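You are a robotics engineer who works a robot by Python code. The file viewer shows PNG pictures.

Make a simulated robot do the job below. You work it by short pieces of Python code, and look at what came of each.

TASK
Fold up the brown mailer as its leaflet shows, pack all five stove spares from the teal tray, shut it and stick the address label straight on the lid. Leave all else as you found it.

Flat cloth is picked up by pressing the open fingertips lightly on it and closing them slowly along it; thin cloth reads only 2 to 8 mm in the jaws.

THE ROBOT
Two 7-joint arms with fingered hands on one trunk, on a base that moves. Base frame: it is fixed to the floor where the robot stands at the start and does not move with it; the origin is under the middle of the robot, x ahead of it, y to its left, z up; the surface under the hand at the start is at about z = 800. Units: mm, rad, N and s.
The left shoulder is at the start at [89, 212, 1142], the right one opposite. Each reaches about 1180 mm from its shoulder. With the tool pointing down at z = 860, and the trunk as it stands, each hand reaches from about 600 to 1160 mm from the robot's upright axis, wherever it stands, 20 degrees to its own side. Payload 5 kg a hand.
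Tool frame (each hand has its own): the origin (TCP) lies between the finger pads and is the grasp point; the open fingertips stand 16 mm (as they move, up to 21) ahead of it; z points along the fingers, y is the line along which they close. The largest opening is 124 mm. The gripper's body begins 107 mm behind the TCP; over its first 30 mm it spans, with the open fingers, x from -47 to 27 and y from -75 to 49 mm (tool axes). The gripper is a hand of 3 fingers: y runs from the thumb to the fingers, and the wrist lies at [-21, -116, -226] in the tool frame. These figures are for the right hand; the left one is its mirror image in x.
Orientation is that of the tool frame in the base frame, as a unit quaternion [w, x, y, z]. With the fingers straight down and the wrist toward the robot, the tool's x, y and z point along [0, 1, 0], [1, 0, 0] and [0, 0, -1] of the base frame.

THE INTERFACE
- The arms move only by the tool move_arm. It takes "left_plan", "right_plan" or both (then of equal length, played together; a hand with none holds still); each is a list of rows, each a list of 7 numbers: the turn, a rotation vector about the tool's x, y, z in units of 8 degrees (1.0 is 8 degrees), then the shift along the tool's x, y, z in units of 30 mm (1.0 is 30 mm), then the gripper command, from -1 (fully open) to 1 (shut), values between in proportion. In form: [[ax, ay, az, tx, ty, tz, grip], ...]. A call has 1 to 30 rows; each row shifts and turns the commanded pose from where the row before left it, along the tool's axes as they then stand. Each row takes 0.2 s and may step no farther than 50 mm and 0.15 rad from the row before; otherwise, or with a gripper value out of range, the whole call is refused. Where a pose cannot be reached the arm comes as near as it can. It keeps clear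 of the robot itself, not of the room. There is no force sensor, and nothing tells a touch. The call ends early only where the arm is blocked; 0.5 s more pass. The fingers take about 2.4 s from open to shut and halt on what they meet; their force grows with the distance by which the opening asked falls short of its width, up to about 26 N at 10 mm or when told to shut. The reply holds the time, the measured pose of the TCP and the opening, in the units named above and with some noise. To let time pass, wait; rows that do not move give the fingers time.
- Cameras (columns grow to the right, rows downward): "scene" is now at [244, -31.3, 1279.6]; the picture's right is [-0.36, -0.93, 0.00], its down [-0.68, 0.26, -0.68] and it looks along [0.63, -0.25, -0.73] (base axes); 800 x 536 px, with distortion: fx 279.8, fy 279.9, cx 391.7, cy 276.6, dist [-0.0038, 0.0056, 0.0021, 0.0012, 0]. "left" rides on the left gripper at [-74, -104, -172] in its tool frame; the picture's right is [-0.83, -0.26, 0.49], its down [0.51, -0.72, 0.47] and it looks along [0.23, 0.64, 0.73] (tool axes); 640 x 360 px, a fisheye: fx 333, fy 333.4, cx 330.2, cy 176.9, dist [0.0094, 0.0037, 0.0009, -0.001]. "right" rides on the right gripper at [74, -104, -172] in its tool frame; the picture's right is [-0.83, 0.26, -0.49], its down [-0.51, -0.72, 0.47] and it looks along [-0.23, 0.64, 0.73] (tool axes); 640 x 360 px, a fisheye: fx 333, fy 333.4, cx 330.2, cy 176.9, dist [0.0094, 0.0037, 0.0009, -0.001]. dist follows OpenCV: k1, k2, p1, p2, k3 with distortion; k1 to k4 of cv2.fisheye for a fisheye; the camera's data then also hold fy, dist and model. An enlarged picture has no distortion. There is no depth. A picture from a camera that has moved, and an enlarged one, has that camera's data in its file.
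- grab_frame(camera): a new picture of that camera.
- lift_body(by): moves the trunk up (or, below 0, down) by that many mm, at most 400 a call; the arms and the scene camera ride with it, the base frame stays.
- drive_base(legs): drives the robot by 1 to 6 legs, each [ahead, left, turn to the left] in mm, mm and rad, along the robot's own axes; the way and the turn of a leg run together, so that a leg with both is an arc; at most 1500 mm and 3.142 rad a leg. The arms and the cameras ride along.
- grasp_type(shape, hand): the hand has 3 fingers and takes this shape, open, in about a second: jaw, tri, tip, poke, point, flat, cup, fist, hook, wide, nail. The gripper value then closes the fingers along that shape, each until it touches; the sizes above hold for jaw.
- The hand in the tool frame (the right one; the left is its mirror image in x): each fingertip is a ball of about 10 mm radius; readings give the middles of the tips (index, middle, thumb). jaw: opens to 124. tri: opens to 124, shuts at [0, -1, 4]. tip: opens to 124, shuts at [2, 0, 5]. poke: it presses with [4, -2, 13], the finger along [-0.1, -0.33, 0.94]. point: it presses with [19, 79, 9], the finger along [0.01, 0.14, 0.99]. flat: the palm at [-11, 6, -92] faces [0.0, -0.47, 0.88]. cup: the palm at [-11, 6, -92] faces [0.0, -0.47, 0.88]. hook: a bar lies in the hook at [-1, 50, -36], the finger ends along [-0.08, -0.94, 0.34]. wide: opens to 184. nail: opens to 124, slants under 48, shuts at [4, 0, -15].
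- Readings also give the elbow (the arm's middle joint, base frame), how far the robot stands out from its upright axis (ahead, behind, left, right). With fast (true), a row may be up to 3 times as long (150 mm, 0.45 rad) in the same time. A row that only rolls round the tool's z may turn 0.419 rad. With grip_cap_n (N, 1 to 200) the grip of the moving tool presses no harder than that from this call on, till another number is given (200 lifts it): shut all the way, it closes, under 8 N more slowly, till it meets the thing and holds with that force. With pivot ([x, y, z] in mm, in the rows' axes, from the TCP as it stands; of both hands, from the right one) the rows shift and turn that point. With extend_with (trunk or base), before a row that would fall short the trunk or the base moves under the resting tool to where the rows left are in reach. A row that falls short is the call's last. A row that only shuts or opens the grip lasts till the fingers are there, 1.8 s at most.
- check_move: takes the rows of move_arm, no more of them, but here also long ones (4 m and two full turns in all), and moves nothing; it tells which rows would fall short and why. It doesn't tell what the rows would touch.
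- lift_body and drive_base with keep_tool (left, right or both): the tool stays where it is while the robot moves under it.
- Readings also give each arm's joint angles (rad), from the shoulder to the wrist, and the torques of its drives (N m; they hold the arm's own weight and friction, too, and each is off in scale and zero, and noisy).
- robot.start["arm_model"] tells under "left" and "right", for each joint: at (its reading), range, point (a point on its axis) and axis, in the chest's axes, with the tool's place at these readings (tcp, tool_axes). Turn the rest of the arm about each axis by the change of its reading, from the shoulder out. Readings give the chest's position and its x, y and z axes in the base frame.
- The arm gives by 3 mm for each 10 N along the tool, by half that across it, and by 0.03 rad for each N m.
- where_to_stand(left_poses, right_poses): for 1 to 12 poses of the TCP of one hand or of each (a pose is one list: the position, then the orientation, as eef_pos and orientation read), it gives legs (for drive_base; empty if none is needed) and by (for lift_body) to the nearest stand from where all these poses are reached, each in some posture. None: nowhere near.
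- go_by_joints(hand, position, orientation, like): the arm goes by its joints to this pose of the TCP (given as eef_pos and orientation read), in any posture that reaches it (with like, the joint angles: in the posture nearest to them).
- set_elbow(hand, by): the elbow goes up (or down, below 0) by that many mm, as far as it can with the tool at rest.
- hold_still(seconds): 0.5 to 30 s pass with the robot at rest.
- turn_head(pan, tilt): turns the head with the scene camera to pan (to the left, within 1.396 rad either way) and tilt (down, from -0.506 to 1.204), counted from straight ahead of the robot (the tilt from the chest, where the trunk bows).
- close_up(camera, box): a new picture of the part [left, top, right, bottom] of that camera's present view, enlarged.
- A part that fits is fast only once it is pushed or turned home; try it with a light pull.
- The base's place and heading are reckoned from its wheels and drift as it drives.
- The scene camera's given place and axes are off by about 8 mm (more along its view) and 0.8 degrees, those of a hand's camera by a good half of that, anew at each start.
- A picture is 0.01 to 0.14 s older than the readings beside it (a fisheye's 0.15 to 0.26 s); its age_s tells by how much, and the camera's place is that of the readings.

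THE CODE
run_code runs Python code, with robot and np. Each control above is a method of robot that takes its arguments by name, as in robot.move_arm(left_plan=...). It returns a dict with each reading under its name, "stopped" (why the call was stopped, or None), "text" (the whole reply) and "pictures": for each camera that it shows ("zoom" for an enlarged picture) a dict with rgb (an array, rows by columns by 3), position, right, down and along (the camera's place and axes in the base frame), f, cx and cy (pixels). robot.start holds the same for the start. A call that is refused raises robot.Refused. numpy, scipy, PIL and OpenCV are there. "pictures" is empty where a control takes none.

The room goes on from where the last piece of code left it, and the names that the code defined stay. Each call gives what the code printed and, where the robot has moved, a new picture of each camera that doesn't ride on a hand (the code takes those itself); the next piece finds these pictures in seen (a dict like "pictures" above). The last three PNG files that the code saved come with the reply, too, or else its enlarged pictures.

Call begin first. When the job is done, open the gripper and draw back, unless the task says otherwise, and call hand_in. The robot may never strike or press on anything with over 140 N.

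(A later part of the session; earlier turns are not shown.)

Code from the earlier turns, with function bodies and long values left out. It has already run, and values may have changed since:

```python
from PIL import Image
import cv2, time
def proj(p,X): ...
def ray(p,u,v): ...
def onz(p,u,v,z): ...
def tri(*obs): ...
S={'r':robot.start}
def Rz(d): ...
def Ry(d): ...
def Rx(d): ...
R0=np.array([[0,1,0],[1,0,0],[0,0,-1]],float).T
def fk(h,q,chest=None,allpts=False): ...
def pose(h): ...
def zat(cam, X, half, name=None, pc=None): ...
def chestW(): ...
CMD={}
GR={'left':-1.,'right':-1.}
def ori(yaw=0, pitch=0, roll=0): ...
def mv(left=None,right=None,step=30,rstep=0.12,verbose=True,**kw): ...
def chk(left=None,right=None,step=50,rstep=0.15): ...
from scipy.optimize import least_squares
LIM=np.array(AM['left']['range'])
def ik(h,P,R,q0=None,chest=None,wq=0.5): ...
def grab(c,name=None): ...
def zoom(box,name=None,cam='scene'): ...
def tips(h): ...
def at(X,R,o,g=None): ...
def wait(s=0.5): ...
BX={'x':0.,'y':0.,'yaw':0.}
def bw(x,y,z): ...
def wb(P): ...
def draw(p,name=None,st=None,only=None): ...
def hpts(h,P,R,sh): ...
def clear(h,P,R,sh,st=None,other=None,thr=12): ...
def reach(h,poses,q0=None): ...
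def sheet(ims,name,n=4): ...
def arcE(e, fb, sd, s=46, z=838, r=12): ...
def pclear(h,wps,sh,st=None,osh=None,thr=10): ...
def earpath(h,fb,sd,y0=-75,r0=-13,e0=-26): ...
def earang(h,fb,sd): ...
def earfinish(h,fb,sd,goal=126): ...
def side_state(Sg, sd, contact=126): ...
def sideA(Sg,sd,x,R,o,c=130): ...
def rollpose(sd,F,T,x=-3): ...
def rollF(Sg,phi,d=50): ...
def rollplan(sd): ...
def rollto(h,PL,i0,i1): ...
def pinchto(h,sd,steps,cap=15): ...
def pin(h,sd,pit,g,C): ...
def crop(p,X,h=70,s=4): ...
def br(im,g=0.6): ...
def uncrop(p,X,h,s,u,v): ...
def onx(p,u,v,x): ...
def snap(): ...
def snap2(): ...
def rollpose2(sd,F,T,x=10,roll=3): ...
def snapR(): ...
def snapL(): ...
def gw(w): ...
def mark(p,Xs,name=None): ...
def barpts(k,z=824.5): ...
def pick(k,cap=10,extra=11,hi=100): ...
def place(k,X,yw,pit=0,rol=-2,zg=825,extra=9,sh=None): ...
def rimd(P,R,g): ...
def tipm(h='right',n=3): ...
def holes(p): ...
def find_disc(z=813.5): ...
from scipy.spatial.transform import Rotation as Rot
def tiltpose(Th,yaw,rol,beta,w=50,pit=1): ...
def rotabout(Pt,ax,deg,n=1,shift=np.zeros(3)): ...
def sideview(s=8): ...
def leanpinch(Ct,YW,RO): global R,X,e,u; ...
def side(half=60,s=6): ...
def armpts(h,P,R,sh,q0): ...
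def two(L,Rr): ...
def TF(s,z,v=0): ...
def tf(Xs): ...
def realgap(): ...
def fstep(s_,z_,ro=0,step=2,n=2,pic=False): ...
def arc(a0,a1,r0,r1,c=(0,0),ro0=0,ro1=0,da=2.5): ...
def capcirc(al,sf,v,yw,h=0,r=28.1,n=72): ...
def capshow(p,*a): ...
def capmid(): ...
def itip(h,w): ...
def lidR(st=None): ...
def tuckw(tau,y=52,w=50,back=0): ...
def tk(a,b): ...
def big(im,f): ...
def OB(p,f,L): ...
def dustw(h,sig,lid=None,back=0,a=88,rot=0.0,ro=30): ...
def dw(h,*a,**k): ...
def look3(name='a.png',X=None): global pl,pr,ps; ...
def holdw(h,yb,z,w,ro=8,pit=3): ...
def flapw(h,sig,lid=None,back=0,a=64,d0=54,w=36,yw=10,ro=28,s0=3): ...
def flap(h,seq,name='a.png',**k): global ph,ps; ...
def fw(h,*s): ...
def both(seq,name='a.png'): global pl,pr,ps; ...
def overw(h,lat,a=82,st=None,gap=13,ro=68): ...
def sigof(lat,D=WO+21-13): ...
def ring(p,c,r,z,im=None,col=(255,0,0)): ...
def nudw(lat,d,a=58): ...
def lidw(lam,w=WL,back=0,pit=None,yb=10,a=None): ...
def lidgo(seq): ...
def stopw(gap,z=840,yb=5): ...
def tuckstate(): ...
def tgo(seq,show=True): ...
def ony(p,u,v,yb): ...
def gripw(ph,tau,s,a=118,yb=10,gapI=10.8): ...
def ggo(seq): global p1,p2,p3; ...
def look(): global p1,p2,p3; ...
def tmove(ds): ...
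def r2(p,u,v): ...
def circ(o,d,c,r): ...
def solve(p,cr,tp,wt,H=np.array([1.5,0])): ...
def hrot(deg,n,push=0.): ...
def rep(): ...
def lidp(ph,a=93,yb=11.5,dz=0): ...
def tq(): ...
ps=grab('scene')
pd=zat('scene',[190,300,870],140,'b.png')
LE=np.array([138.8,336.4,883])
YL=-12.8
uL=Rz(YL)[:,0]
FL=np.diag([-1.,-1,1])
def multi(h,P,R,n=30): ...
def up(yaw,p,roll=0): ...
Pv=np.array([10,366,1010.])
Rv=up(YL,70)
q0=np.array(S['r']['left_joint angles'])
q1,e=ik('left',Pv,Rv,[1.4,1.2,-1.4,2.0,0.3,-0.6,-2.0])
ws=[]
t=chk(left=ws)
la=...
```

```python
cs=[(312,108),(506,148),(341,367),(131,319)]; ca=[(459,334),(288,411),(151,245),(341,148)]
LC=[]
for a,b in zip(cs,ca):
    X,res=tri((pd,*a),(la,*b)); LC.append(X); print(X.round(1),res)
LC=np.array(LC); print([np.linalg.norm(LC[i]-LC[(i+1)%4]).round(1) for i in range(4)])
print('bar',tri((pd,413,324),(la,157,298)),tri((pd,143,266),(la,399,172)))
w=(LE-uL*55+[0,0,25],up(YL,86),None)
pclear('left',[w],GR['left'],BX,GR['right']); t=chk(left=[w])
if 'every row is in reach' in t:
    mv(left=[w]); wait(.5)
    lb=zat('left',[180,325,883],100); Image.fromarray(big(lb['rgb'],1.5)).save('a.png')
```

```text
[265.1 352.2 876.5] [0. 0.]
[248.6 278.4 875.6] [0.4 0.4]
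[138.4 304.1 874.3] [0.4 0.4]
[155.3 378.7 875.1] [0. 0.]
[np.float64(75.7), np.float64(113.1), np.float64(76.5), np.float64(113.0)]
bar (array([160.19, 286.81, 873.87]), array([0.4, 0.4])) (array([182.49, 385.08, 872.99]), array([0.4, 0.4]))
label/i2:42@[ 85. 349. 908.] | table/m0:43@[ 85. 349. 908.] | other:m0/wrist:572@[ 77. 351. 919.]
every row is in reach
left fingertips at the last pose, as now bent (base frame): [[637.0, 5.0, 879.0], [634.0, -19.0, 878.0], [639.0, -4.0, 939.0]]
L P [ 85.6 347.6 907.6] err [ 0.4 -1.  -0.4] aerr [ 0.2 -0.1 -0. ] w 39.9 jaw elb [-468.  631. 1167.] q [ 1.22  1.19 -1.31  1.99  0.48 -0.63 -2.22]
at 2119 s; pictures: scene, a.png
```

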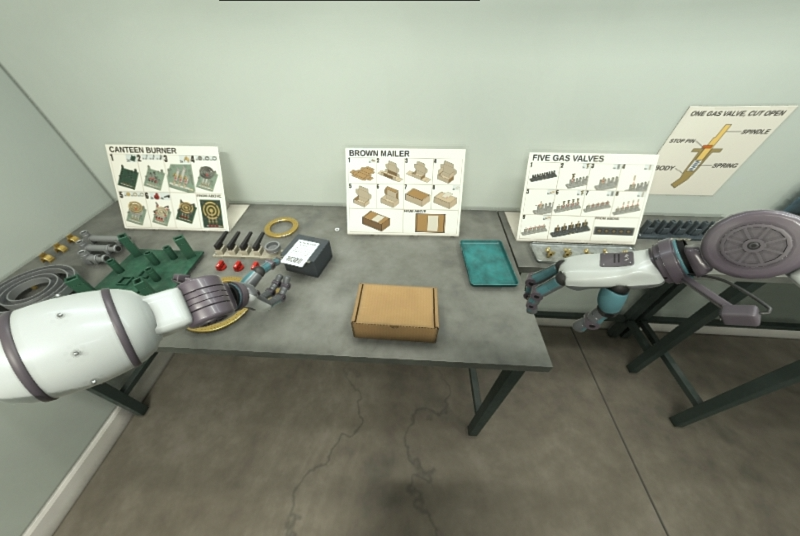

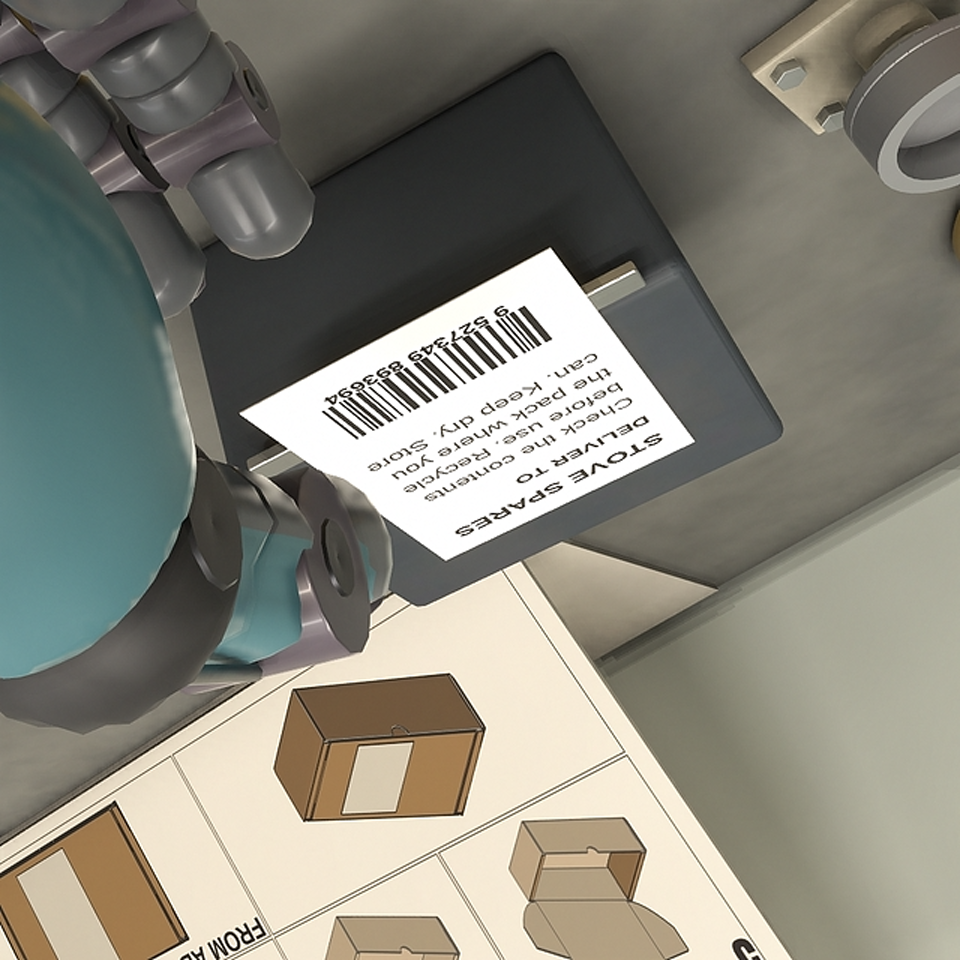

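```python
cb=[(695,440),(446,560),(240,413),(550,248)]
for a,b,c in zip(cs,ca,cb):
    c=(c[0]/1.5,c[1]/1.5)
    print(tri((pd,*a),(la,*b),(lb,*c)), tri((la,*b),(lb,*c)), tri((pd,*a),(lb,*c)))
LC=np.array([tri((pd,*a),(la,*b),(lb,c[0]/1.5,c[1]/1.5))[0] for a,b,c in zip(cs,ca,cb)])
LE=(LC[2]+LC[3])/2; uL=(LC[0]+LC[1])/2-LE; print(np.linalg.norm(uL),uL); YL=np.degrees(np.arctan2(uL[1],uL[0])); uL=Rz(YL)[:,0]; vL=Rz(YL)[:,1]; print(LE,YL)
def lw(X): return np.array([(X-LE)@uL,(X-LE)@vL,X[2]]).round(1)
for uv in [(636,270),(249,463),(645,287)]: print('bar',lw(onz(lb,uv[0]/1.5,uv[1]/1.5,LE[2]-1)))
for uv in [(553,50),(320,183)]: print('foot',lw(onz(lb,uv[0]/1.5,uv[1]/1.5,801)))
print('top corner',lw(onz(lb,683/1.5,268/1.5,LE[2]-2)))
print(np.array(S['r']['left_fingertips']),[lw(t) for t in tips('left')])
```

```text
(array([264.97, 351.88, 875.95]), array([0.7, 0.6, 1.2])) (array([269.37, 350.33, 872.98]), array([0.6, 0.6])) (array([264.33, 351.7 , 876.05]), array([0.9, 0.9]))
(array([247.67, 277.94, 875.87]), array([0.8, 0.7, 1.1])) (array([247.38, 277.91, 875.58]), array([0.8, 0.8])) (array([247.17, 277.6 , 876.29]), array([0.8, 0.8]))
(array([137.45, 303.65, 874.88]), array([0.7, 0.9, 1. ])) (array([135.96, 304.58, 875.84]), array([0.8, 0.8])) (array([137.02, 303.21, 875.37]), array([0.7, 0.7]))
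(array([154.37, 378.05, 875.43]), array([0.5, 0.9, 1.3])) (array([156.52, 377.2 , 873.23]), array([1., 1.])) (array([153.34, 377.52, 876.02]), array([0.8, 0.8]))
113.4216924633368 [110.41 -25.94   0.75]
[145.91 340.85 875.16] -13.220962337083355
bar [ 23.6  48.9 874.2]
bar [ 21.  -49.2 874.2]
bar [ 31.7  48.5 874.2]
foot [ 32.8  57.5 801. ]
foot [ 32.9 -13.8 801. ]
top corner [ 33.7  57.6 873.2]
[[ -9.2  29.4   4.9]
 [ 15.5  30.4   5.4]
 [  0.1 -31.3   3.9]] [array([-57.5,   1.9, 877.8]), array([-56.9, -22.8, 876.7]), array([-54.2,  -7.5, 938.3])]
at 2119 s; pictures: none, as the robot has not moved
```

```python
RG=up(YL,86)
def lp(u,dz=0,g=None,v=0): return (LE+uL*u+vL*v+[0,0,dz],RG,g)
mv(left=[lp(-40,12,gw(26)),lp(-25,0,gw(26))],step=15); wait(.8)
print([lw(t) for t in tips('left')],np.array(S['r']['left_fingertips']))
X,r,nm=hpts('left',*pose('left'),GR['left']); print((X[:,2]-r).min())
lc=zat('left',LE,60); sheet([lc['rgb'],zat('scene',LE,90)['rgb']],'a.png',2)
print(proj(lc,LC[2:]).round())
```

```text
L P [121.6 346.  875.7] err [ 0.1 -0.5  0.5] aerr [ 0.1 -0.1 -0.2] w 25.5 jaw elb [-438.  614. 1146.] q [ 1.23  1.11 -1.33  1.86  0.5  -0.58 -2.26]
[array([-21.9,   8.5, 853.5]), array([-22.2, -16.7, 851.4]), array([-19.6,  -0. , 899.1])] [[ -9.1  22.    4.6]
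 [ 16.1  24.    4.5]
 [ -0.7 -23.7   3.8]]
815.4810371688664
[[154. 386.]
 [482. 215.]]
at 2121 s; pictures: scene, a.png
```

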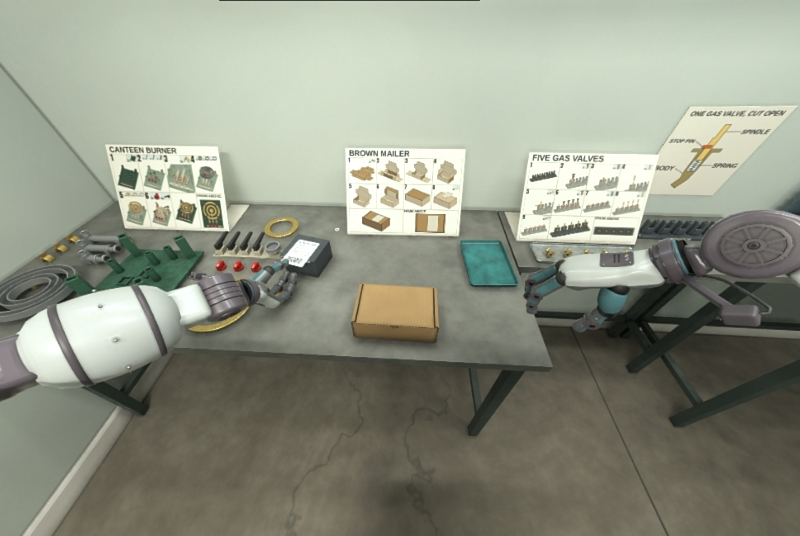

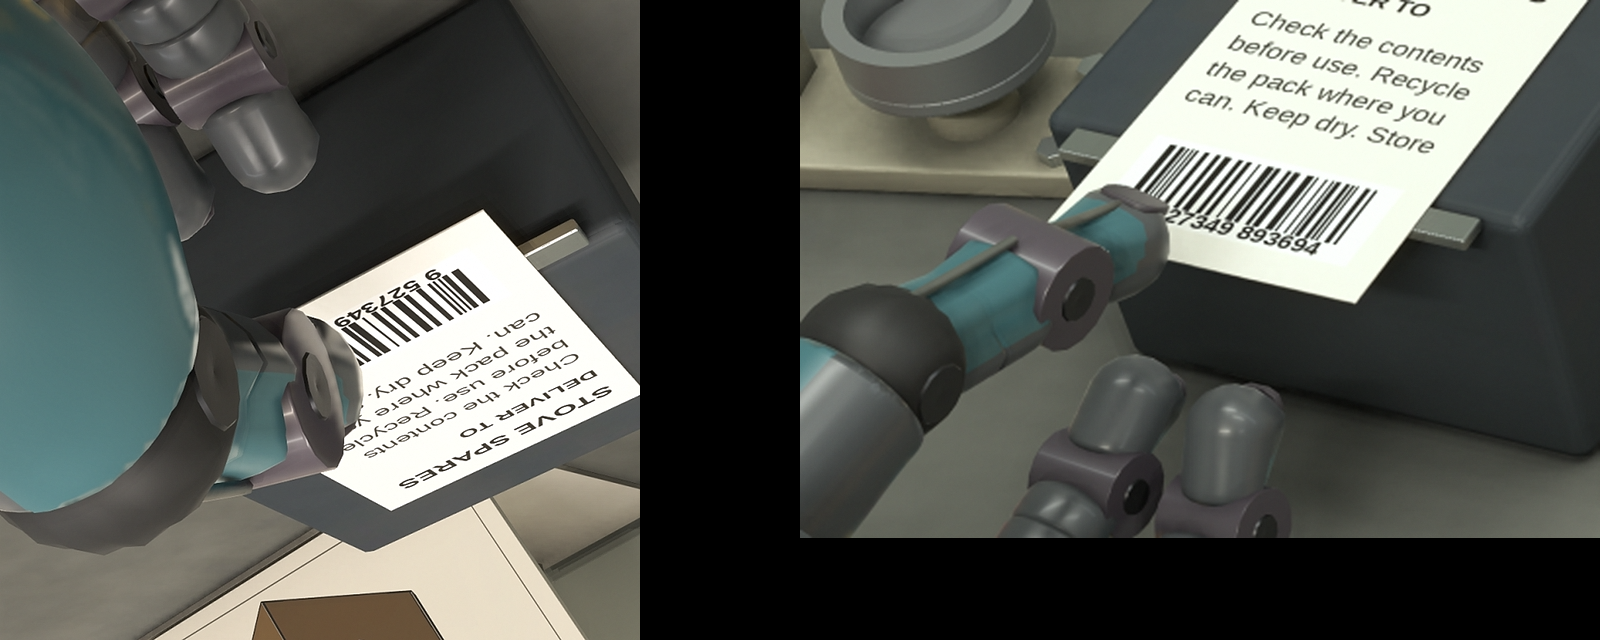

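```python
mv(left=[lp(5,0)],step=8); wait(.6)
print([lw(t) for t in tips('left')])
lc=zat('left',LE,60); sheet([lc['rgb'],zat('scene',LE,90)['rgb']],'a.png',2)
print(proj(lc,LC[2:]).round(), proj(lc,tips('left')).round())
```

```text
L P [150.4 339.4 873.6] err [-0.4 -0.3 -1.6] aerr [ 0.1 -0.1 -0.2] w 25.5 jaw elb [-417.  604. 1140.] q [ 1.27  1.06 -1.34  1.79  0.54 -0.58 -2.3 ]
[array([  7.9,   9.3, 851.5]), array([  7.6, -15.9, 849.4]), array([ 10.2,   0.8, 897.1])]
[[169. 392.]
 [488. 216.]] [[353. 212.]
 [256. 258.]
 [377. 423.]]
at 2123 s; pictures: scene, a.png
```

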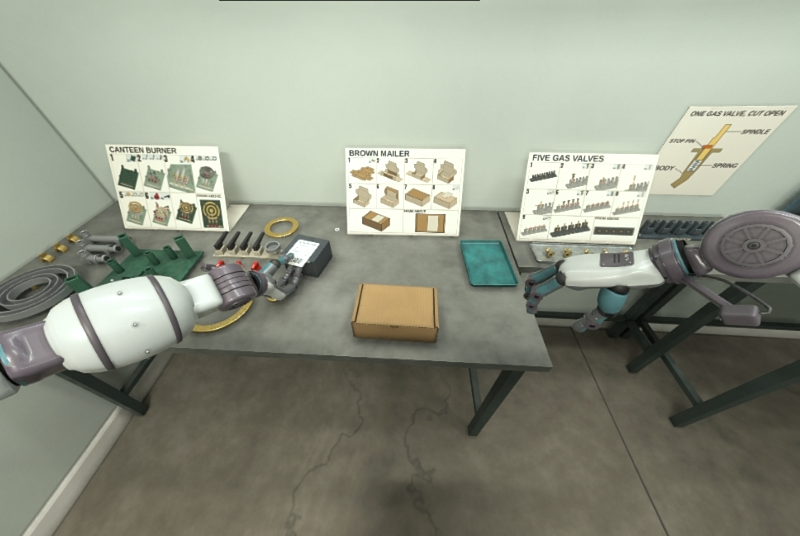

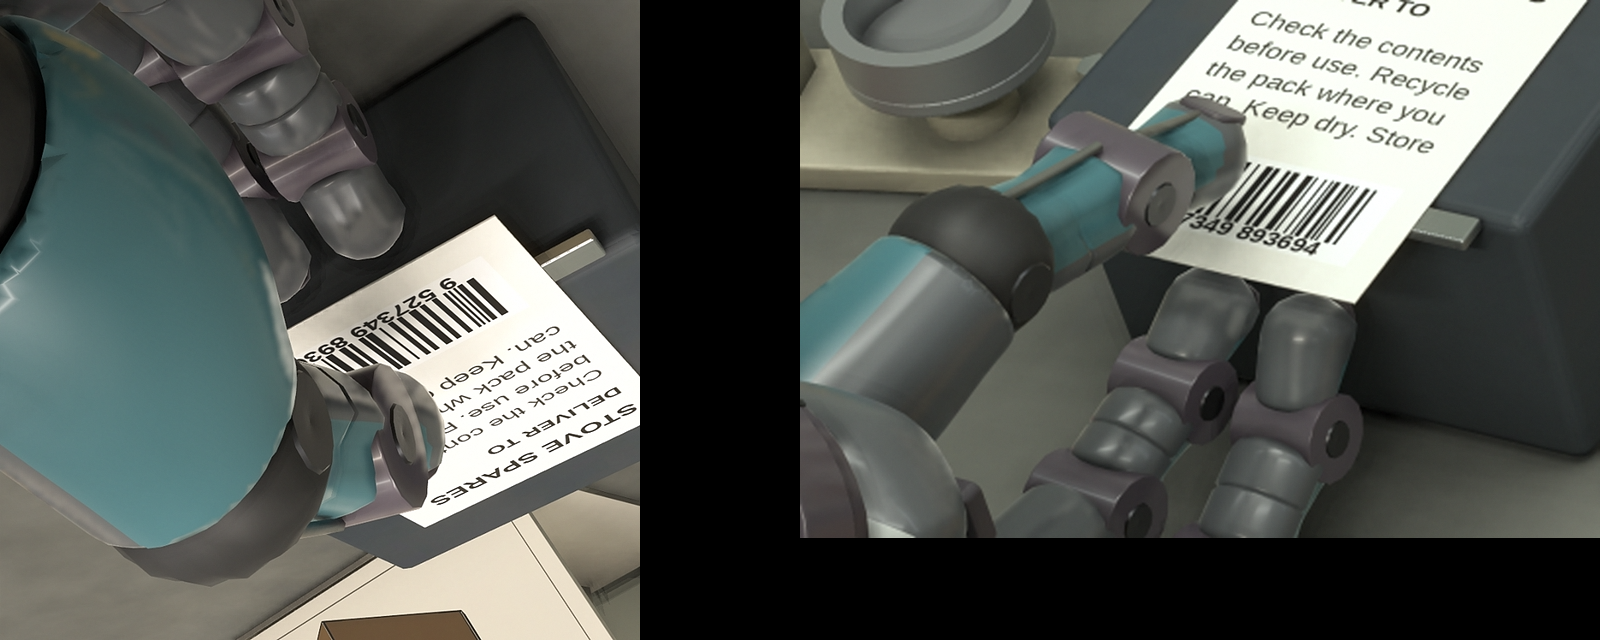

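```python
mv(left=[lp(7.5,1.8)],step=8); wait(.5)
mv(left=[lp(7.5,1.8,gw(10))]*2,step=8,grip_cap_n=8); wait(.6)
print([lw(t) for t in tips('left')])
ims=[zat('left',LE,60)['rgb']]
mv(left=[lp(7.5,1.8,1.0)]*3,step=8,grip_cap_n=8); wait(1.0)
print([lw(t) for t in tips('left')],S['r']['left_gripper_width'],np.array(S['r']['left_fingertips']))
lc=zat('left',LE,60); ims+= [lc['rgb'],zat('scene',LE+uL*40,110)['rgb']]; sheet(ims,'a.png',2)
```

```text
L P [153.7 339.2 876.6] err [ 0.4  0.1 -0.4] aerr [ 0.1 -0.1 -0.2] w 25.5 jaw elb [-414.  604. 1140.] q [ 1.27  1.06 -1.34  1.79  0.55 -0.58 -2.31]
L P [153.6 339.3 876.6] err [ 0.4  0.2 -0.4] aerr [ 0.1  0.  -0.1] w 12.5 jaw elb [-414.  604. 1140.] q [ 1.27  1.06 -1.34  1.79  0.55 -0.58 -2.31]
[array([ 12.1,   9.5, 861.6]), array([ 11.2, -15.6, 861.2]), array([ 11.3,   0.1, 892.5])]
L P [153.7 339.3 876.6] err [ 0.5  0.2 -0.4] aerr [ 0.1  0.  -0.1] w 0.5 jaw elb [-414.  604. 1140.] q [ 1.27  1.06 -1.34  1.79  0.55 -0.58 -2.31]
[array([ 13.3,   8.1, 870.2]), array([ 11.9, -15.3, 869.7]), array([ 11.1,   0.5, 886.2])] 0.5 [[-7.8  6.   5.8]
 [15.6  6.6  4.5]
 [-0.3 -9.8  2.5]]
at 2128 s; pictures: scene, a.png
```

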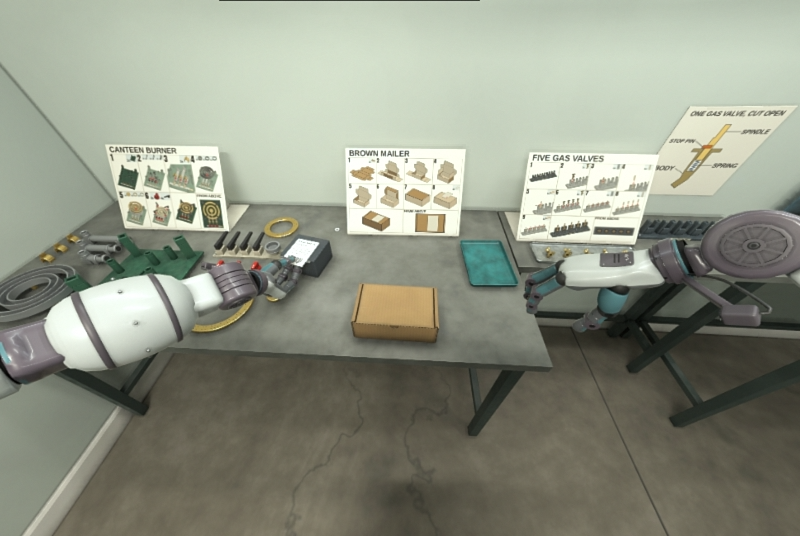

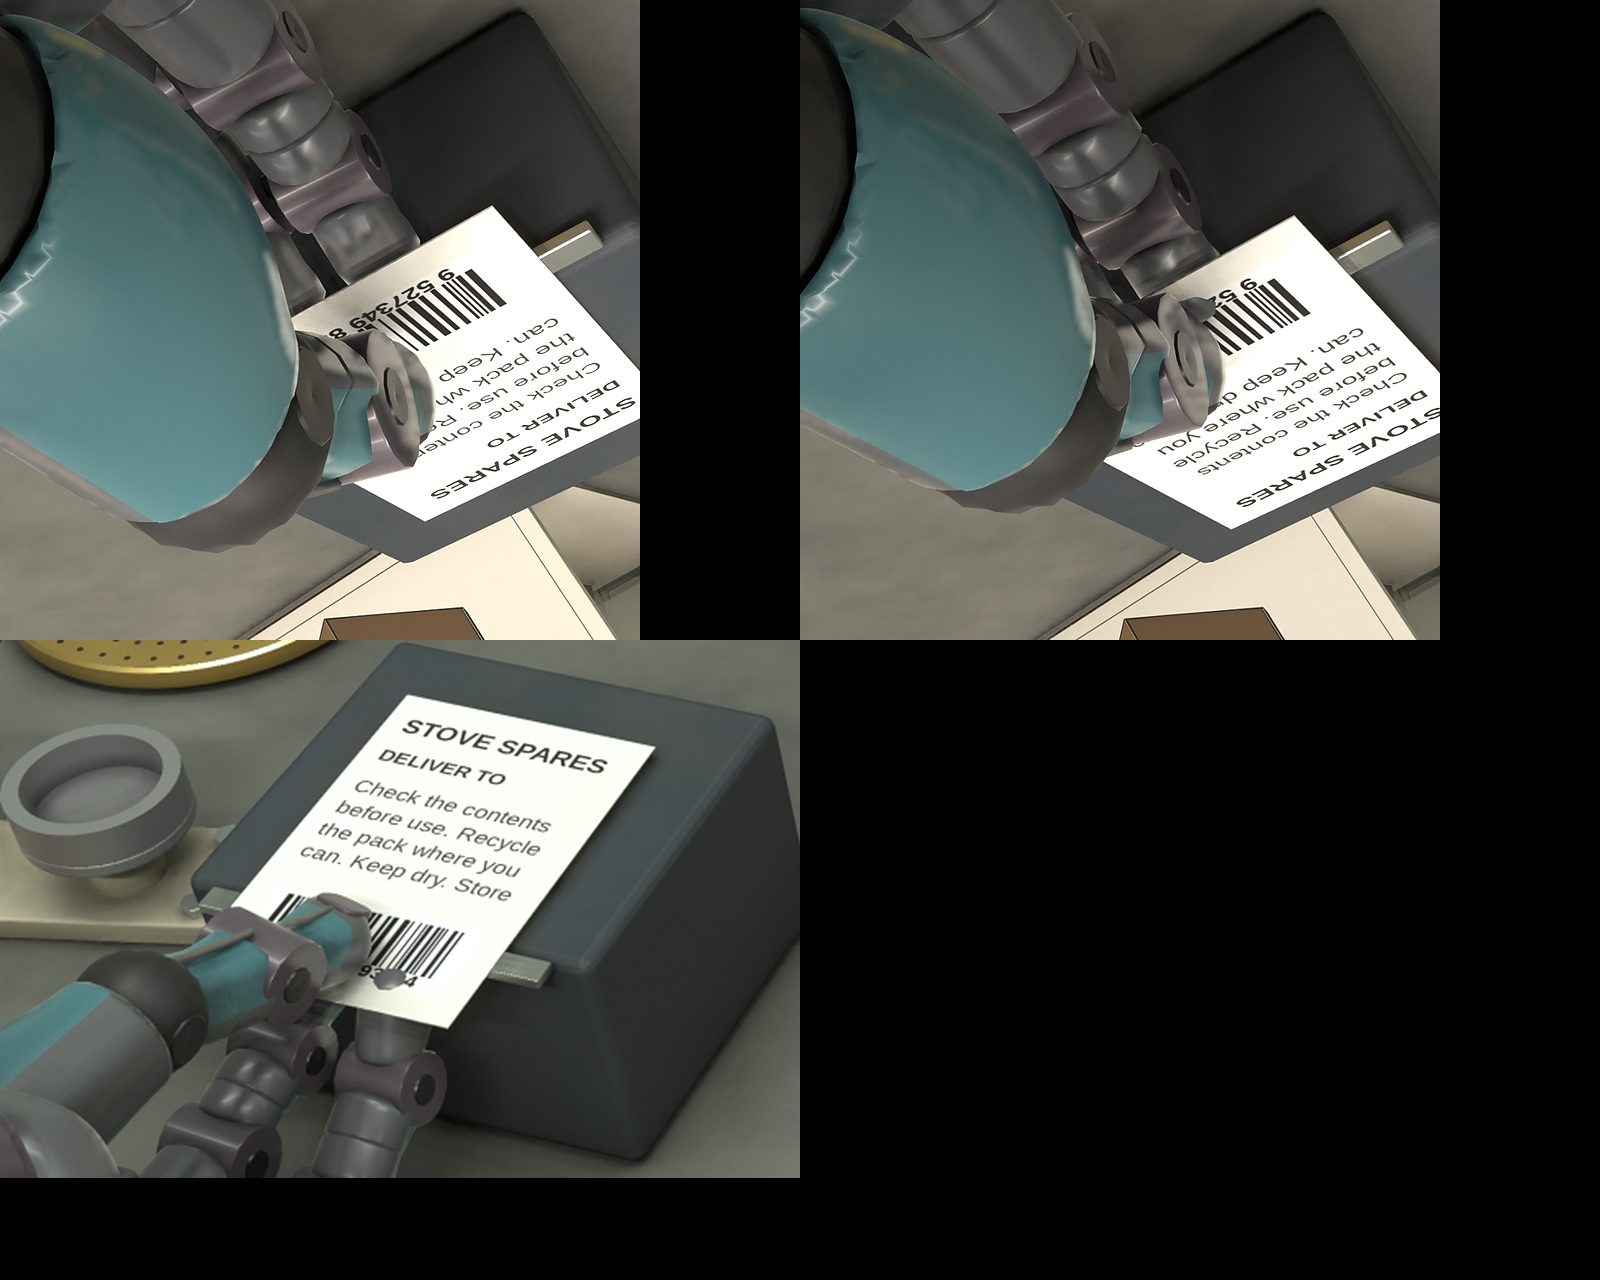

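```python
mv(left=[lp(7.5,6),lp(6,14),lp(4,28)],step=4); wait(.6)
print([lw(t) for t in tips('left')],S['r']['left_gripper_width'],np.array(S['r']['left_fingertips']))
c0=LE+uL*52+[0,0,26]
lc=zat('left',c0,75); sc=zat('scene',c0,120); Image.fromarray(big(lc['rgb'],1.5)).save('a.png'); Image.fromarray(sc['rgb']).save('b.png')
```

```text
L P [150.6 338.7 902.4] err [ 0.8 -1.2 -0.8] aerr [ 0.1  0.1 -0.2] w 0.5 jaw elb [-417.  610. 1152.] q [ 1.31  1.08 -1.34  1.83  0.59 -0.61 -2.32]
[array([ 10.4,   8. , 895.4]), array([  9.4, -16.8, 895.2]), array([  8.3,  -0.6, 911.9])] 0.5 [[-8.9  6.5  5.7]
 [15.9  6.8  4.7]
 [-0.3 -9.8  2.5]]
at 2131 s; pictures: scene, a.png, b.png
```

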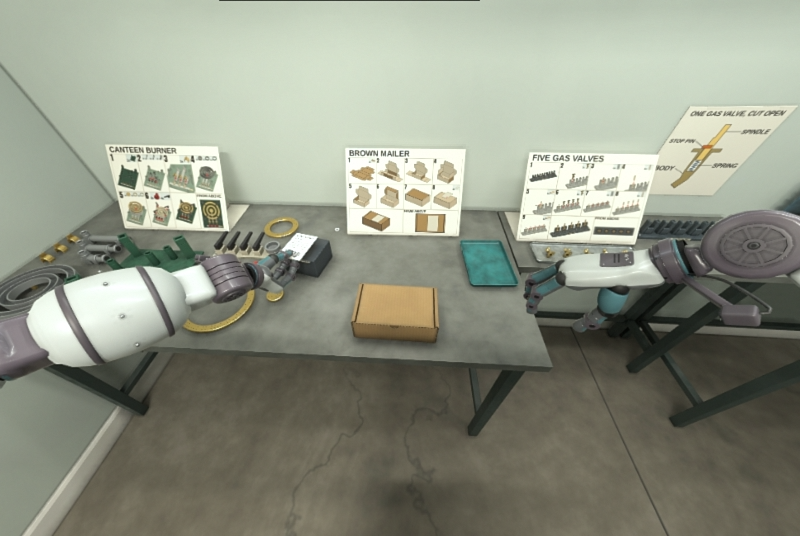

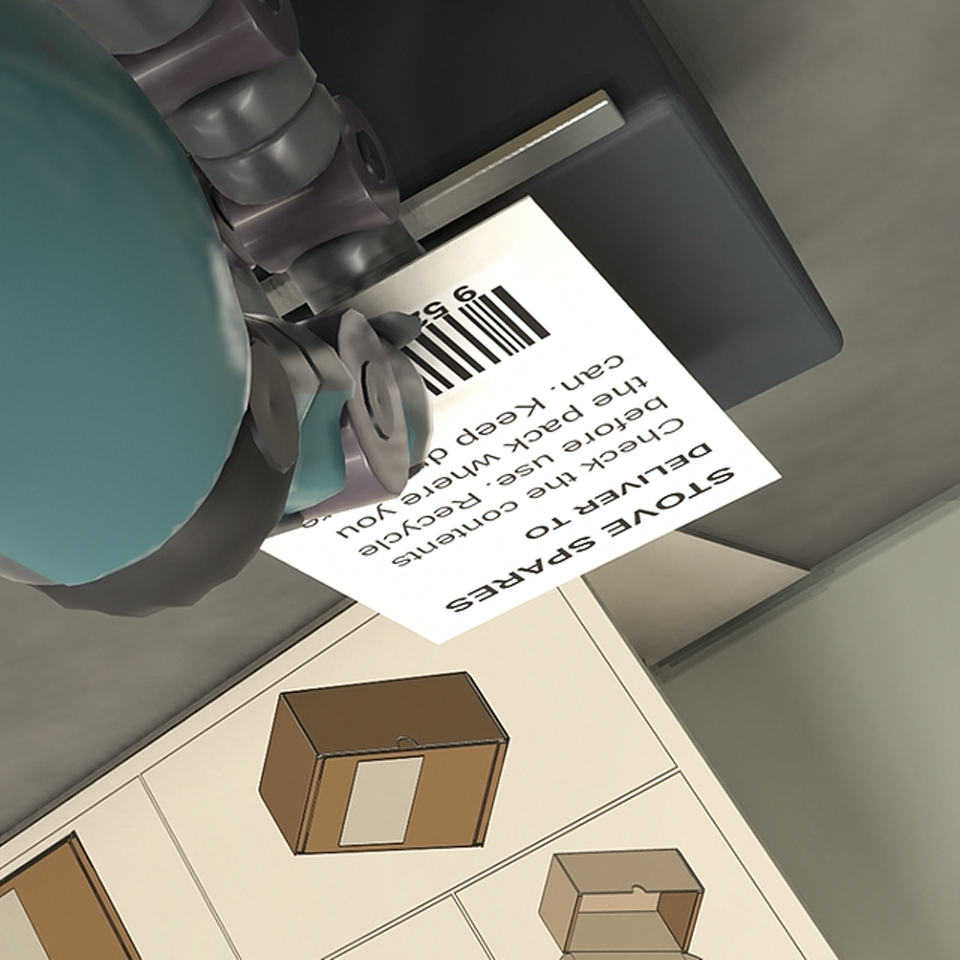

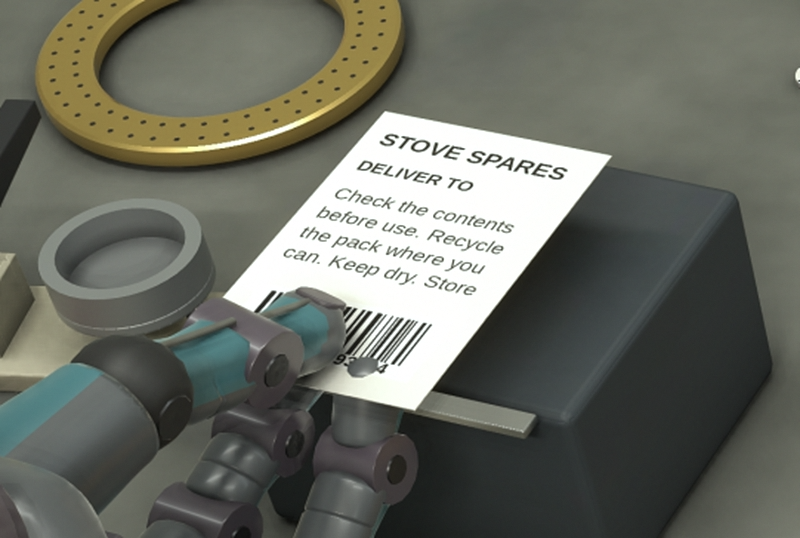

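```python
LL,LW=113.3,76.0
LK={'FL':[LL,LW/2,0],'FR':[LL,-LW/2,0],'NR':[0,-LW/2,0],'NL':[0,LW/2,0]}
def labfit(obs,X0,R0_):
    def f(v):
        R=Rot.from_rotvec(v[3:]).as_matrix()@R0_; o=[]
        for p,u,vv,k in obs: o+=list(np.cross(ray(p,u,vv),X0+v[:3]+R@np.array(LK[k])-p['position']))
        return np.array(o)
    s=least_squares(f,np.zeros(6)); R=Rot.from_rotvec(s.x[3:]).as_matrix()@R0_; X=X0+s.x[:3]
    print('near mid',X.round(1),'ypr',Rot.from_matrix(R).as_euler('ZYX',degrees=True).round(1),'res',np.linalg.norm(s.fun.reshape(-1,3),axis=1).round(1))
    return X,R
Xl,Rl=labfit([(lc,781/1.5,477/1.5,'FL'),(lc,438/1.5,643/1.5,'FR'),(lc,528/1.5,195/1.5,'NL'),(sc,385,111,'FL'),(sc,612,155,'FR'),(sc,415,411,'NR')],LE+[0,0,28],Rz(YL))
P,R=pose('left'); LT=(R.T@(Xl-P),R.T@Rl); print(LT)
def labpose():
    P,R=pose('left'); return P+R@LT[0],R@LT[1]
def labw(xf,yb,zf,tilt,yaw=0,roll=0):
    # far edge middle at box (xf,yb), height zf; label sloping down to the far edge by tilt
    Rl=Rz(BX['yaw']+yaw)@Rot.from_euler('YX',[tilt,roll],degrees=True).as_matrix(); Xn=bw(xf,yb,zf)-Rl@np.array([LL,0,0])
    R=Rl@LT[1].T; return (Xn-R@LT[0],R,None)
for tilt in (10,13,16,20):
    w=labw(59,-16,870.5,tilt); print(tilt,w[0].round(1),clear('left',w[0],w[1],1.0,BX,None,12))
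reach('left',[labw(59,-16,920,15),labw(59,-16,871,15)],S['r']['left_joint angles'])
# leaflet: where is the label drawn
pz=zoom([405,205,455,240],'a.png','scene')
pb=zat('scene',bw(0,0,870),130,'b.png')
```

```text
near mid [144.8 342.1 902.1] ypr [-13.1  -1.3  -0.5] res [0.  0.3 0.2 0.2 0.3 0.2]
(array([-1.83,  0.66, -6.49]), array([[-0.  , -1.  , -0.01],
       [-0.09,  0.01, -1.  ],
       [ 1.  , -0.  , -0.09]]))
10 [-24.4  -5.5 889.1] F/m1:-10 F/m2:-10 T/m1:-9 T/m2:-9 lid/m1:-9 lid/m2:-9 T/i1:-6 lid/i1:-6 lid/i2:-6 F/i1:-3 T/i2:-3 F/i2:2 F/i0:7 T/i0:10 lid/i0:10 table/m0:46
13 [-23.3  -5.5 894.6] F/m1:-4 F/m2:-3 T/m1:-3 T/m2:-3 lid/m1:-3 lid/m2:-3 T/i1:0 lid/i1:0 lid/i2:0 F/i1:2 T/i2:2 F/i2:6 F/i0:10 table/m0:54
16 [-21.9  -5.5 900. ] F/m1:2 F/m2:3 T/m1:3 T/m2:3 lid/m1:3 lid/m2:3 T/i1:6 lid/i1:6 lid/i2:6 F/i1:8 T/i2:8 F/i2:11 table/m0:62
20 [-19.6  -5.4 907.1] F/m1:10 T/m1:11 T/m2:11 lid/m1:11 lid/m2:11 table/m0:74
[-22.  -5. 948.] e 0.0 [ 1.37  0.48 -1.41  2.19  0.51 -1.73 -1.7 ] elb [-238.  405. 1065.] wr [-194.  -30. 1134.]
[-22.  -5. 899.] e 0.0 [ 1.28  0.48 -1.42  2.14  0.41 -1.67 -1.73] elb [-261.  405. 1034.] wr [-194.  -30. 1085.]
at 2131 s; pictures: a.png, b.png
```

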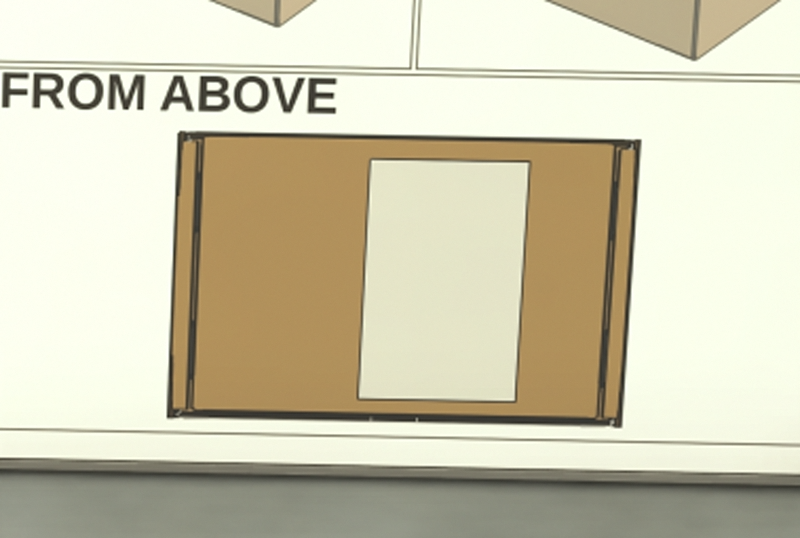

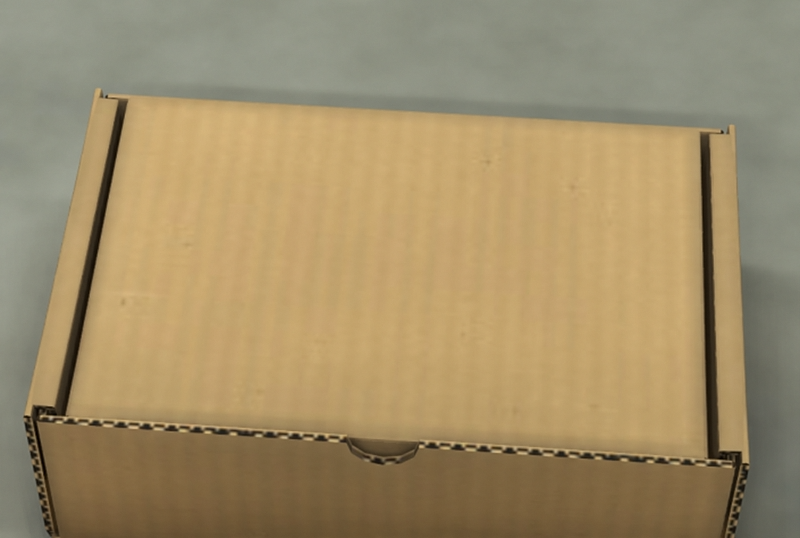

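```python
Q=[onz(pb,*uv,870) for uv in [(130,97),(700,129),(709,457),(68,414)]]; print([q.round(1) for q in Q],[wb(q).round(1) for q in Q])
print('yaw back',np.degrees(np.arctan2(-(Q[0]-Q[1])[0],(Q[0]-Q[1])[1])),'left',np.degrees(np.arctan2((Q[0]-Q[3])[1],(Q[0]-Q[3])[0])),'right',np.degrees(np.arctan2((Q[1]-Q[2])[1],(Q[1]-Q[2])[0])))
P,R=CMD['left']
wl=[(P+[-10,0,45],R,None),(np.array([60,180,965.]),labw(58,-19,905,8,-6)[1],None),labw(58,-19,915,17)]
pclear('left',wl,1.0,BX,GR['right']); t=chk(left=wl)
if 'every row is in reach' in t:
    mv(left=wl,step=14,rstep=0.05); wait(.6)
    print(S['r']['left_gripper_width'],np.array(S['r']['left_fingertips']))
    lc=zat('left',bw(5,-19,905),110); sc=zat('scene',bw(0,-10,890),130); rc=zat('right',bw(0,-10,890),130)
    Image.fromarray(big(lc['rgb'],1.5)).save('a.png'); Image.fromarray(sc['rgb']).save('b.png'); Image.fromarray(big(rc['rgb'],1.5)).save('c.png')
```

```text
[array([ 88.5, 110.8, 870. ]), array([ 87.8, -85.1, 870. ]), array([-44.7, -84.3, 870. ]), array([-43.2, 110.8, 870. ])] [array([ 68.4,  96.8, 870. ]), array([ 64.9, -99. , 870. ]), array([-67.5, -96.3, 870. ]), array([-63.4,  98.7, 870. ])]
yaw back -0.22657233161328297 left -0.0037829041031943607 right -0.3612876880464853
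label/m1:1@[147. 340. 914.] | disp/i2:27@[147. 340. 914.] | table/m0:61@[147. 340. 914.] | other:i0/wrist:183@[-22.  -8. 946.]
every row is in reach
left fingertips at the last pose, as now bent (base frame): [[551.0, -358.0, 938.0], [552.0, -383.0, 938.0], [556.0, -367.0, 954.0]]
L P [-23.5  -7.9 946.2] err [-1.2  0.6 -0.1] aerr [-0.1 -0.3  0.1] w 0.5 jaw elb [-238.  401. 1062.] q [ 1.36  0.47 -1.38  2.18  0.54 -1.74 -1.71]
0.5 [[-8.1  6.1  5.1]
 [15.1  5.7  3.2]
 [ 0.  -9.9  3. ]]
at 2139 s; pictures: scene, a.png, b.png, c.png
```

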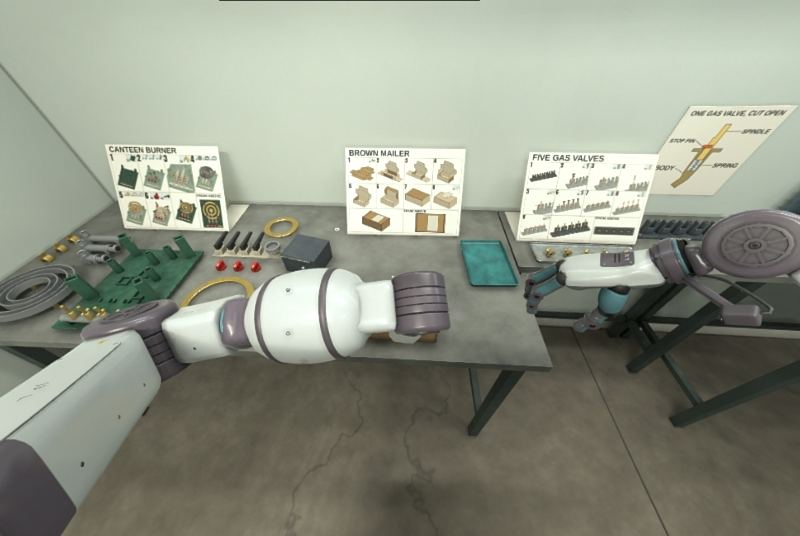

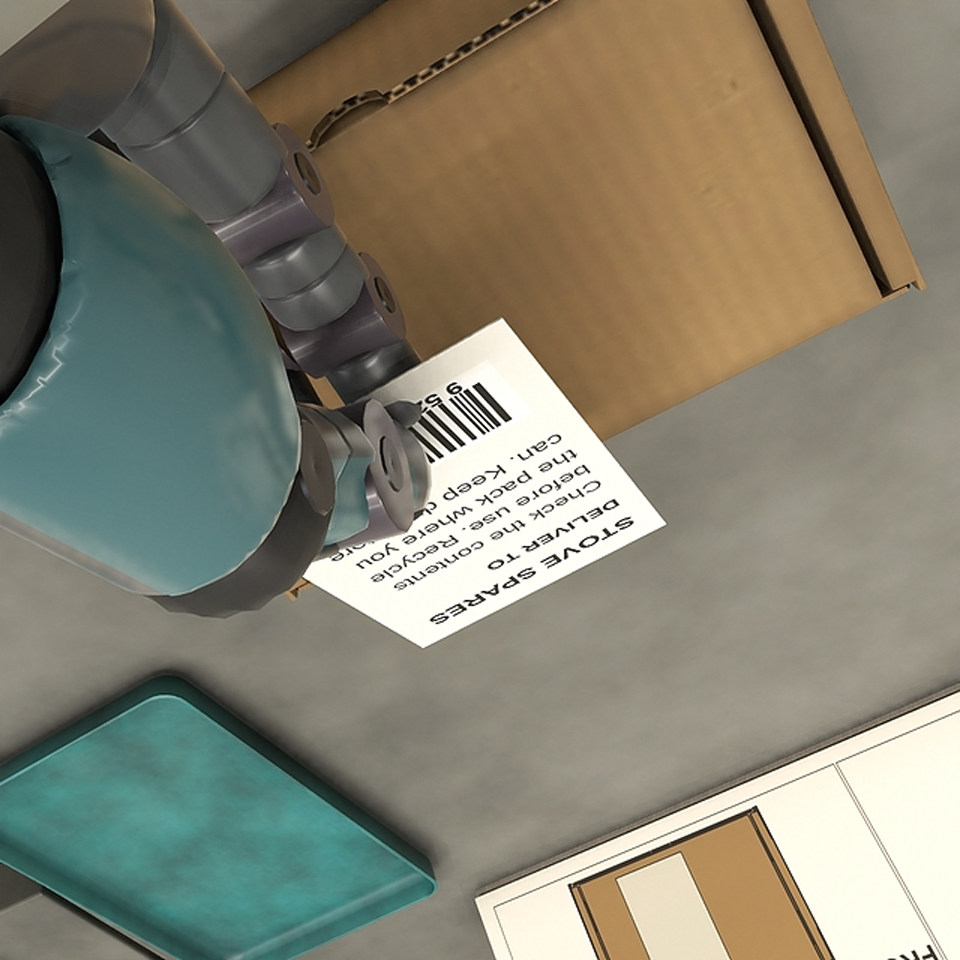

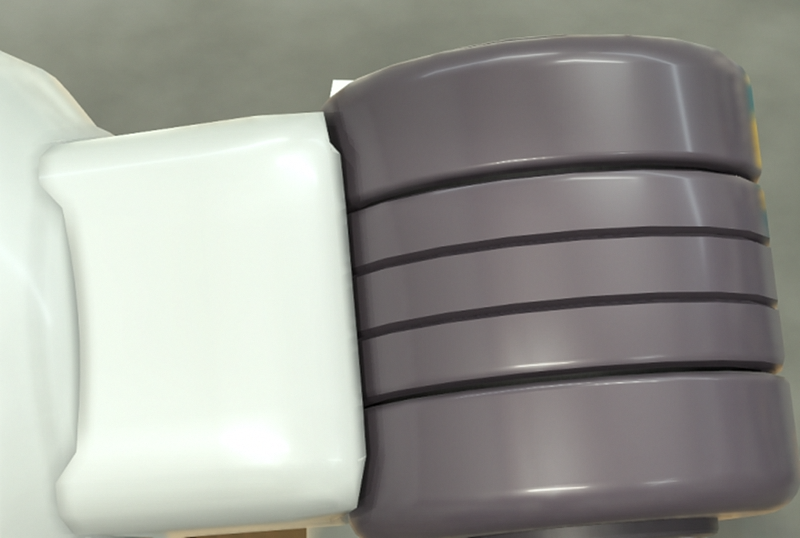

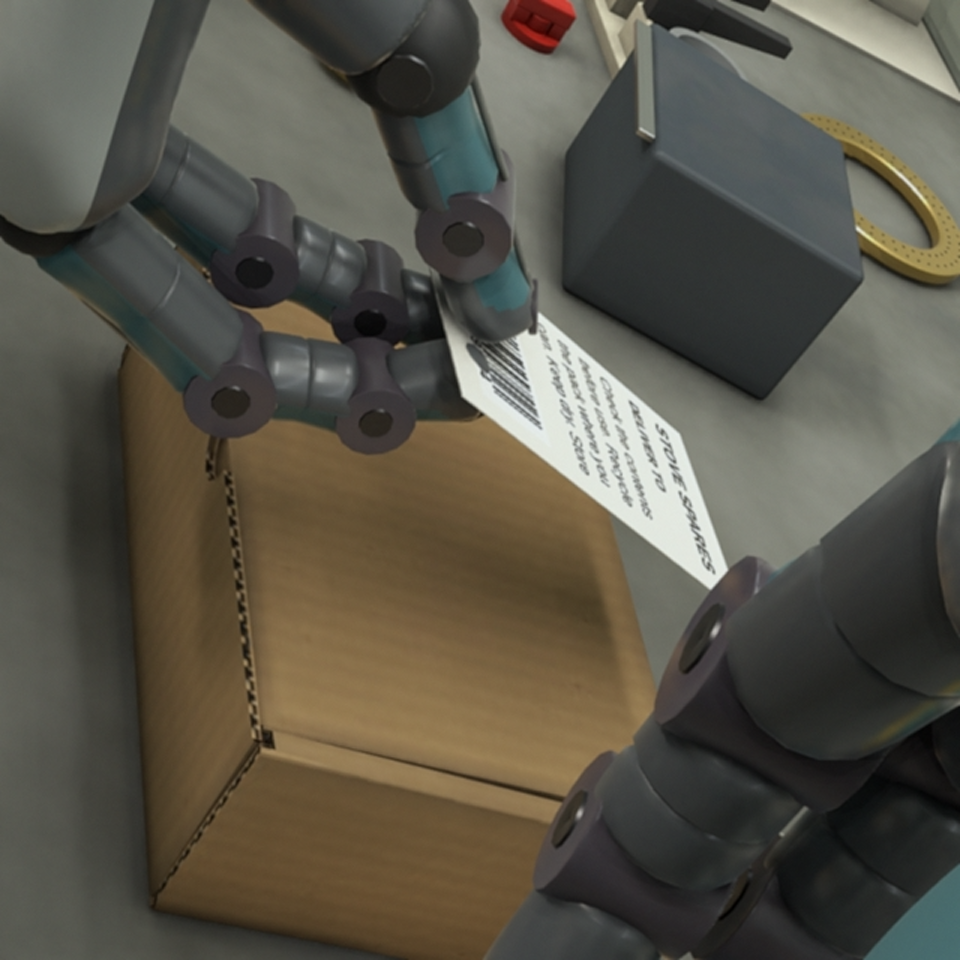

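```python
X0,R0_=labpose(); print(X0.round(1),Rot.from_matrix(R0_).as_euler('ZYX',degrees=True).round(1))
Xl,Rl=labfit([(lc,666/1.5,524/1.5,'FL'),(lc,423/1.5,647/1.5,'FR'),(lc,501/1.5,318/1.5,'NL'),(rc,465/1.5,398/1.5,'NR'),(rc,681/1.5,432/1.5,'FL'),(sc,331,79,'FL')],X0,R0_)
P,R=pose('left'); LT2=(R.T@(Xl-P),R.T@Rl); print(LT2[0],LT[0])
def ang(a,b): d=b-a; return np.degrees(np.arctan2(d[1],d[0]))
A=[onz(lc,u/1.5,v/1.5,870) for u,v in [(882,298),(612,440),(748,2),(289,598),(925,288)]]; print([a.round(1) for a in A]); print('lc back',ang(A[1],A[0])-90,ang(A[3],A[4])-90,'left',ang(A[2],A[0]))
B=[onz(rc,u/1.5,v/1.5,870) for u,v in [(256,735),(229,480),(275,733),(563,799),(611,520),(652,685)]]; print([a.round(1) for a in B]); print('rc front',ang(B[0],B[1])-90,'right',ang(B[2],B[3]),'back',ang(B[5],B[4])-90)
print('foot',onz(rc,153/1.5,905/1.5,801).round(1))
```

```text
[-29.8  -6.  948.1] [ 0.7 16.8 -0.2]
near mid [-28.9  -7.  949.3] ypr [-1.  17.  -2.3] res [1.9 1.8 2.1 1.9 2.2 1.7]
[-0.81 -0.82 -6.08] [-1.83  0.66 -6.49]
[array([ 83.5, 110.5, 870. ]), array([ 86.1,  22.9, 870. ]), array([-21.2, 110.9, 870. ]), array([ 84.8, -97. , 870. ]), array([ 87.5, 122.1, 870. ])]
lc back 1.6555792709741581 -0.6944363079043825 left -0.21323824953773565
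[array([-46.7, -87.6, 870. ]), array([-46.3,   1.6, 870. ]), array([-41.3, -85.5, 870. ]), array([ 45. , -83.8, 870. ]), array([ 89.7,  39.8, 870. ]), array([ 88.5, -29.8, 870. ])]
rc front -0.23484845905242935 right 1.0973178116585793 back -0.9560721320931691
foot [-45.3 -92.7 801. ]
at 2139 s; pictures: none, as the robot has not moved
```

```python
BX.update(x=20.0,y=12.8,yaw=-0.2)
w=labw(57.5,-19,879,18); print(clear('left',w[0],w[1],1.0,BX,None,15))
mv(left=[w],step=8); wait(.6)
X0,R0_=labpose(); print(X0.round(1),Rot.from_matrix(R0_).as_euler('ZYX',degrees=True).round(1))
WR=50; RP=ori(80,-8,-10); oP=itip('right',WR)
def pin(x,y,z,R=None,o=None): return at(bw(x,y,z),RP if R is None else R,oP if o is None else o,gw(WR))
for R_ in (ori(80,-8,-10),ori(80,-8,10),ori(65,-8,0)):
    w_=pin(50,-19,882,R_); T_=[w_[0]+R_@np.array(o) for o in (oP,[-16,35,5],[0,-35,3])]
    print([wb(t).round(1) for t in T_],clear('right',w_[0],R_,gw(WR),BX,(CMD['left'][0],CMD['left'][1],1.0),10)); reach('right',[w_],S['r']['right_joint angles'])
lc=zat('left',bw(5,-19,885),110); rc=zat('right',bw(0,-10,885),110)
def dl(p):
    im=draw(p,only=['lid']); X0,R0_=labpose(); uv=proj(p,np.array([X0+R0_@np.array(LK[k]) for k in LK]))
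    ov=im.copy(); cv2.polylines(ov,[np.round(uv*16).astype(np.int32)],True,(255,0,0),1,cv2.LINE_AA,4); return cv2.addWeighted(im,.5,ov,.5,0)
Image.fromarray(big(dl(lc),1.5)).save('a.png'); Image.fromarray(big(dl(rc),1.5)).save('b.png')
```

```text
F/m1:14 table/m0:77
L P [-22.7  -8.3 911.7] err [ 1.4 -0.4 -0.3] aerr [ 0.3 -0.2 -0.1] w 0.5 jaw elb [-244.  403. 1051.] q [ 1.33  0.48 -1.42  2.15  0.51 -1.69 -1.73]
[-29.1  -6.4 913.7] [-0.1 17.9  0.3]
[array([ 50., -19., 882.]), array([ 73.6, -23.1, 885.9]), array([ 44.3, -88.1, 894.7])] lid/i2:1 B/m2:6 lid/m2:6 lid/i1:10 other:t2/i0:51 table/i2:72
[ 70. -41. 893.] e 0.0 [ 1.75  0.75 -1.68  1.8   1.33 -0.85 -0.26] elb [-168. -502. 1224.] wr [  36. -119. 1132.]
[array([ 50., -19., 882.]), array([ 73.5, -23.1, 877.5]), array([ 48.3, -88.8, 891.8])] B/m2:-2 lid/m2:-2 lid/i2:1 lid/t2:10 other:t2/i1:65 table/m2:68
[ 74. -42. 890.] e 0.0 [ 1.75  0.67 -1.66  1.55  1.84 -0.99 -0.54] elb [-149. -472. 1219.] wr [ 121. -134. 1122.]
[array([ 50., -19., 882.]), array([ 72. , -29.2, 881.7]), array([ 28.6, -85.2, 893.4])] B/m2:1 lid/i2:1 lid/m2:1 other:t2/i0:61 table/i2:72
[ 63. -41. 892.] e 0.0 [ 1.75  0.75 -1.67  1.77  1.38 -0.87 -0.  ] elb [-167. -502. 1224.] wr [  47. -125. 1131.]
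at 2141 s; pictures: scene, a.png, b.png
```

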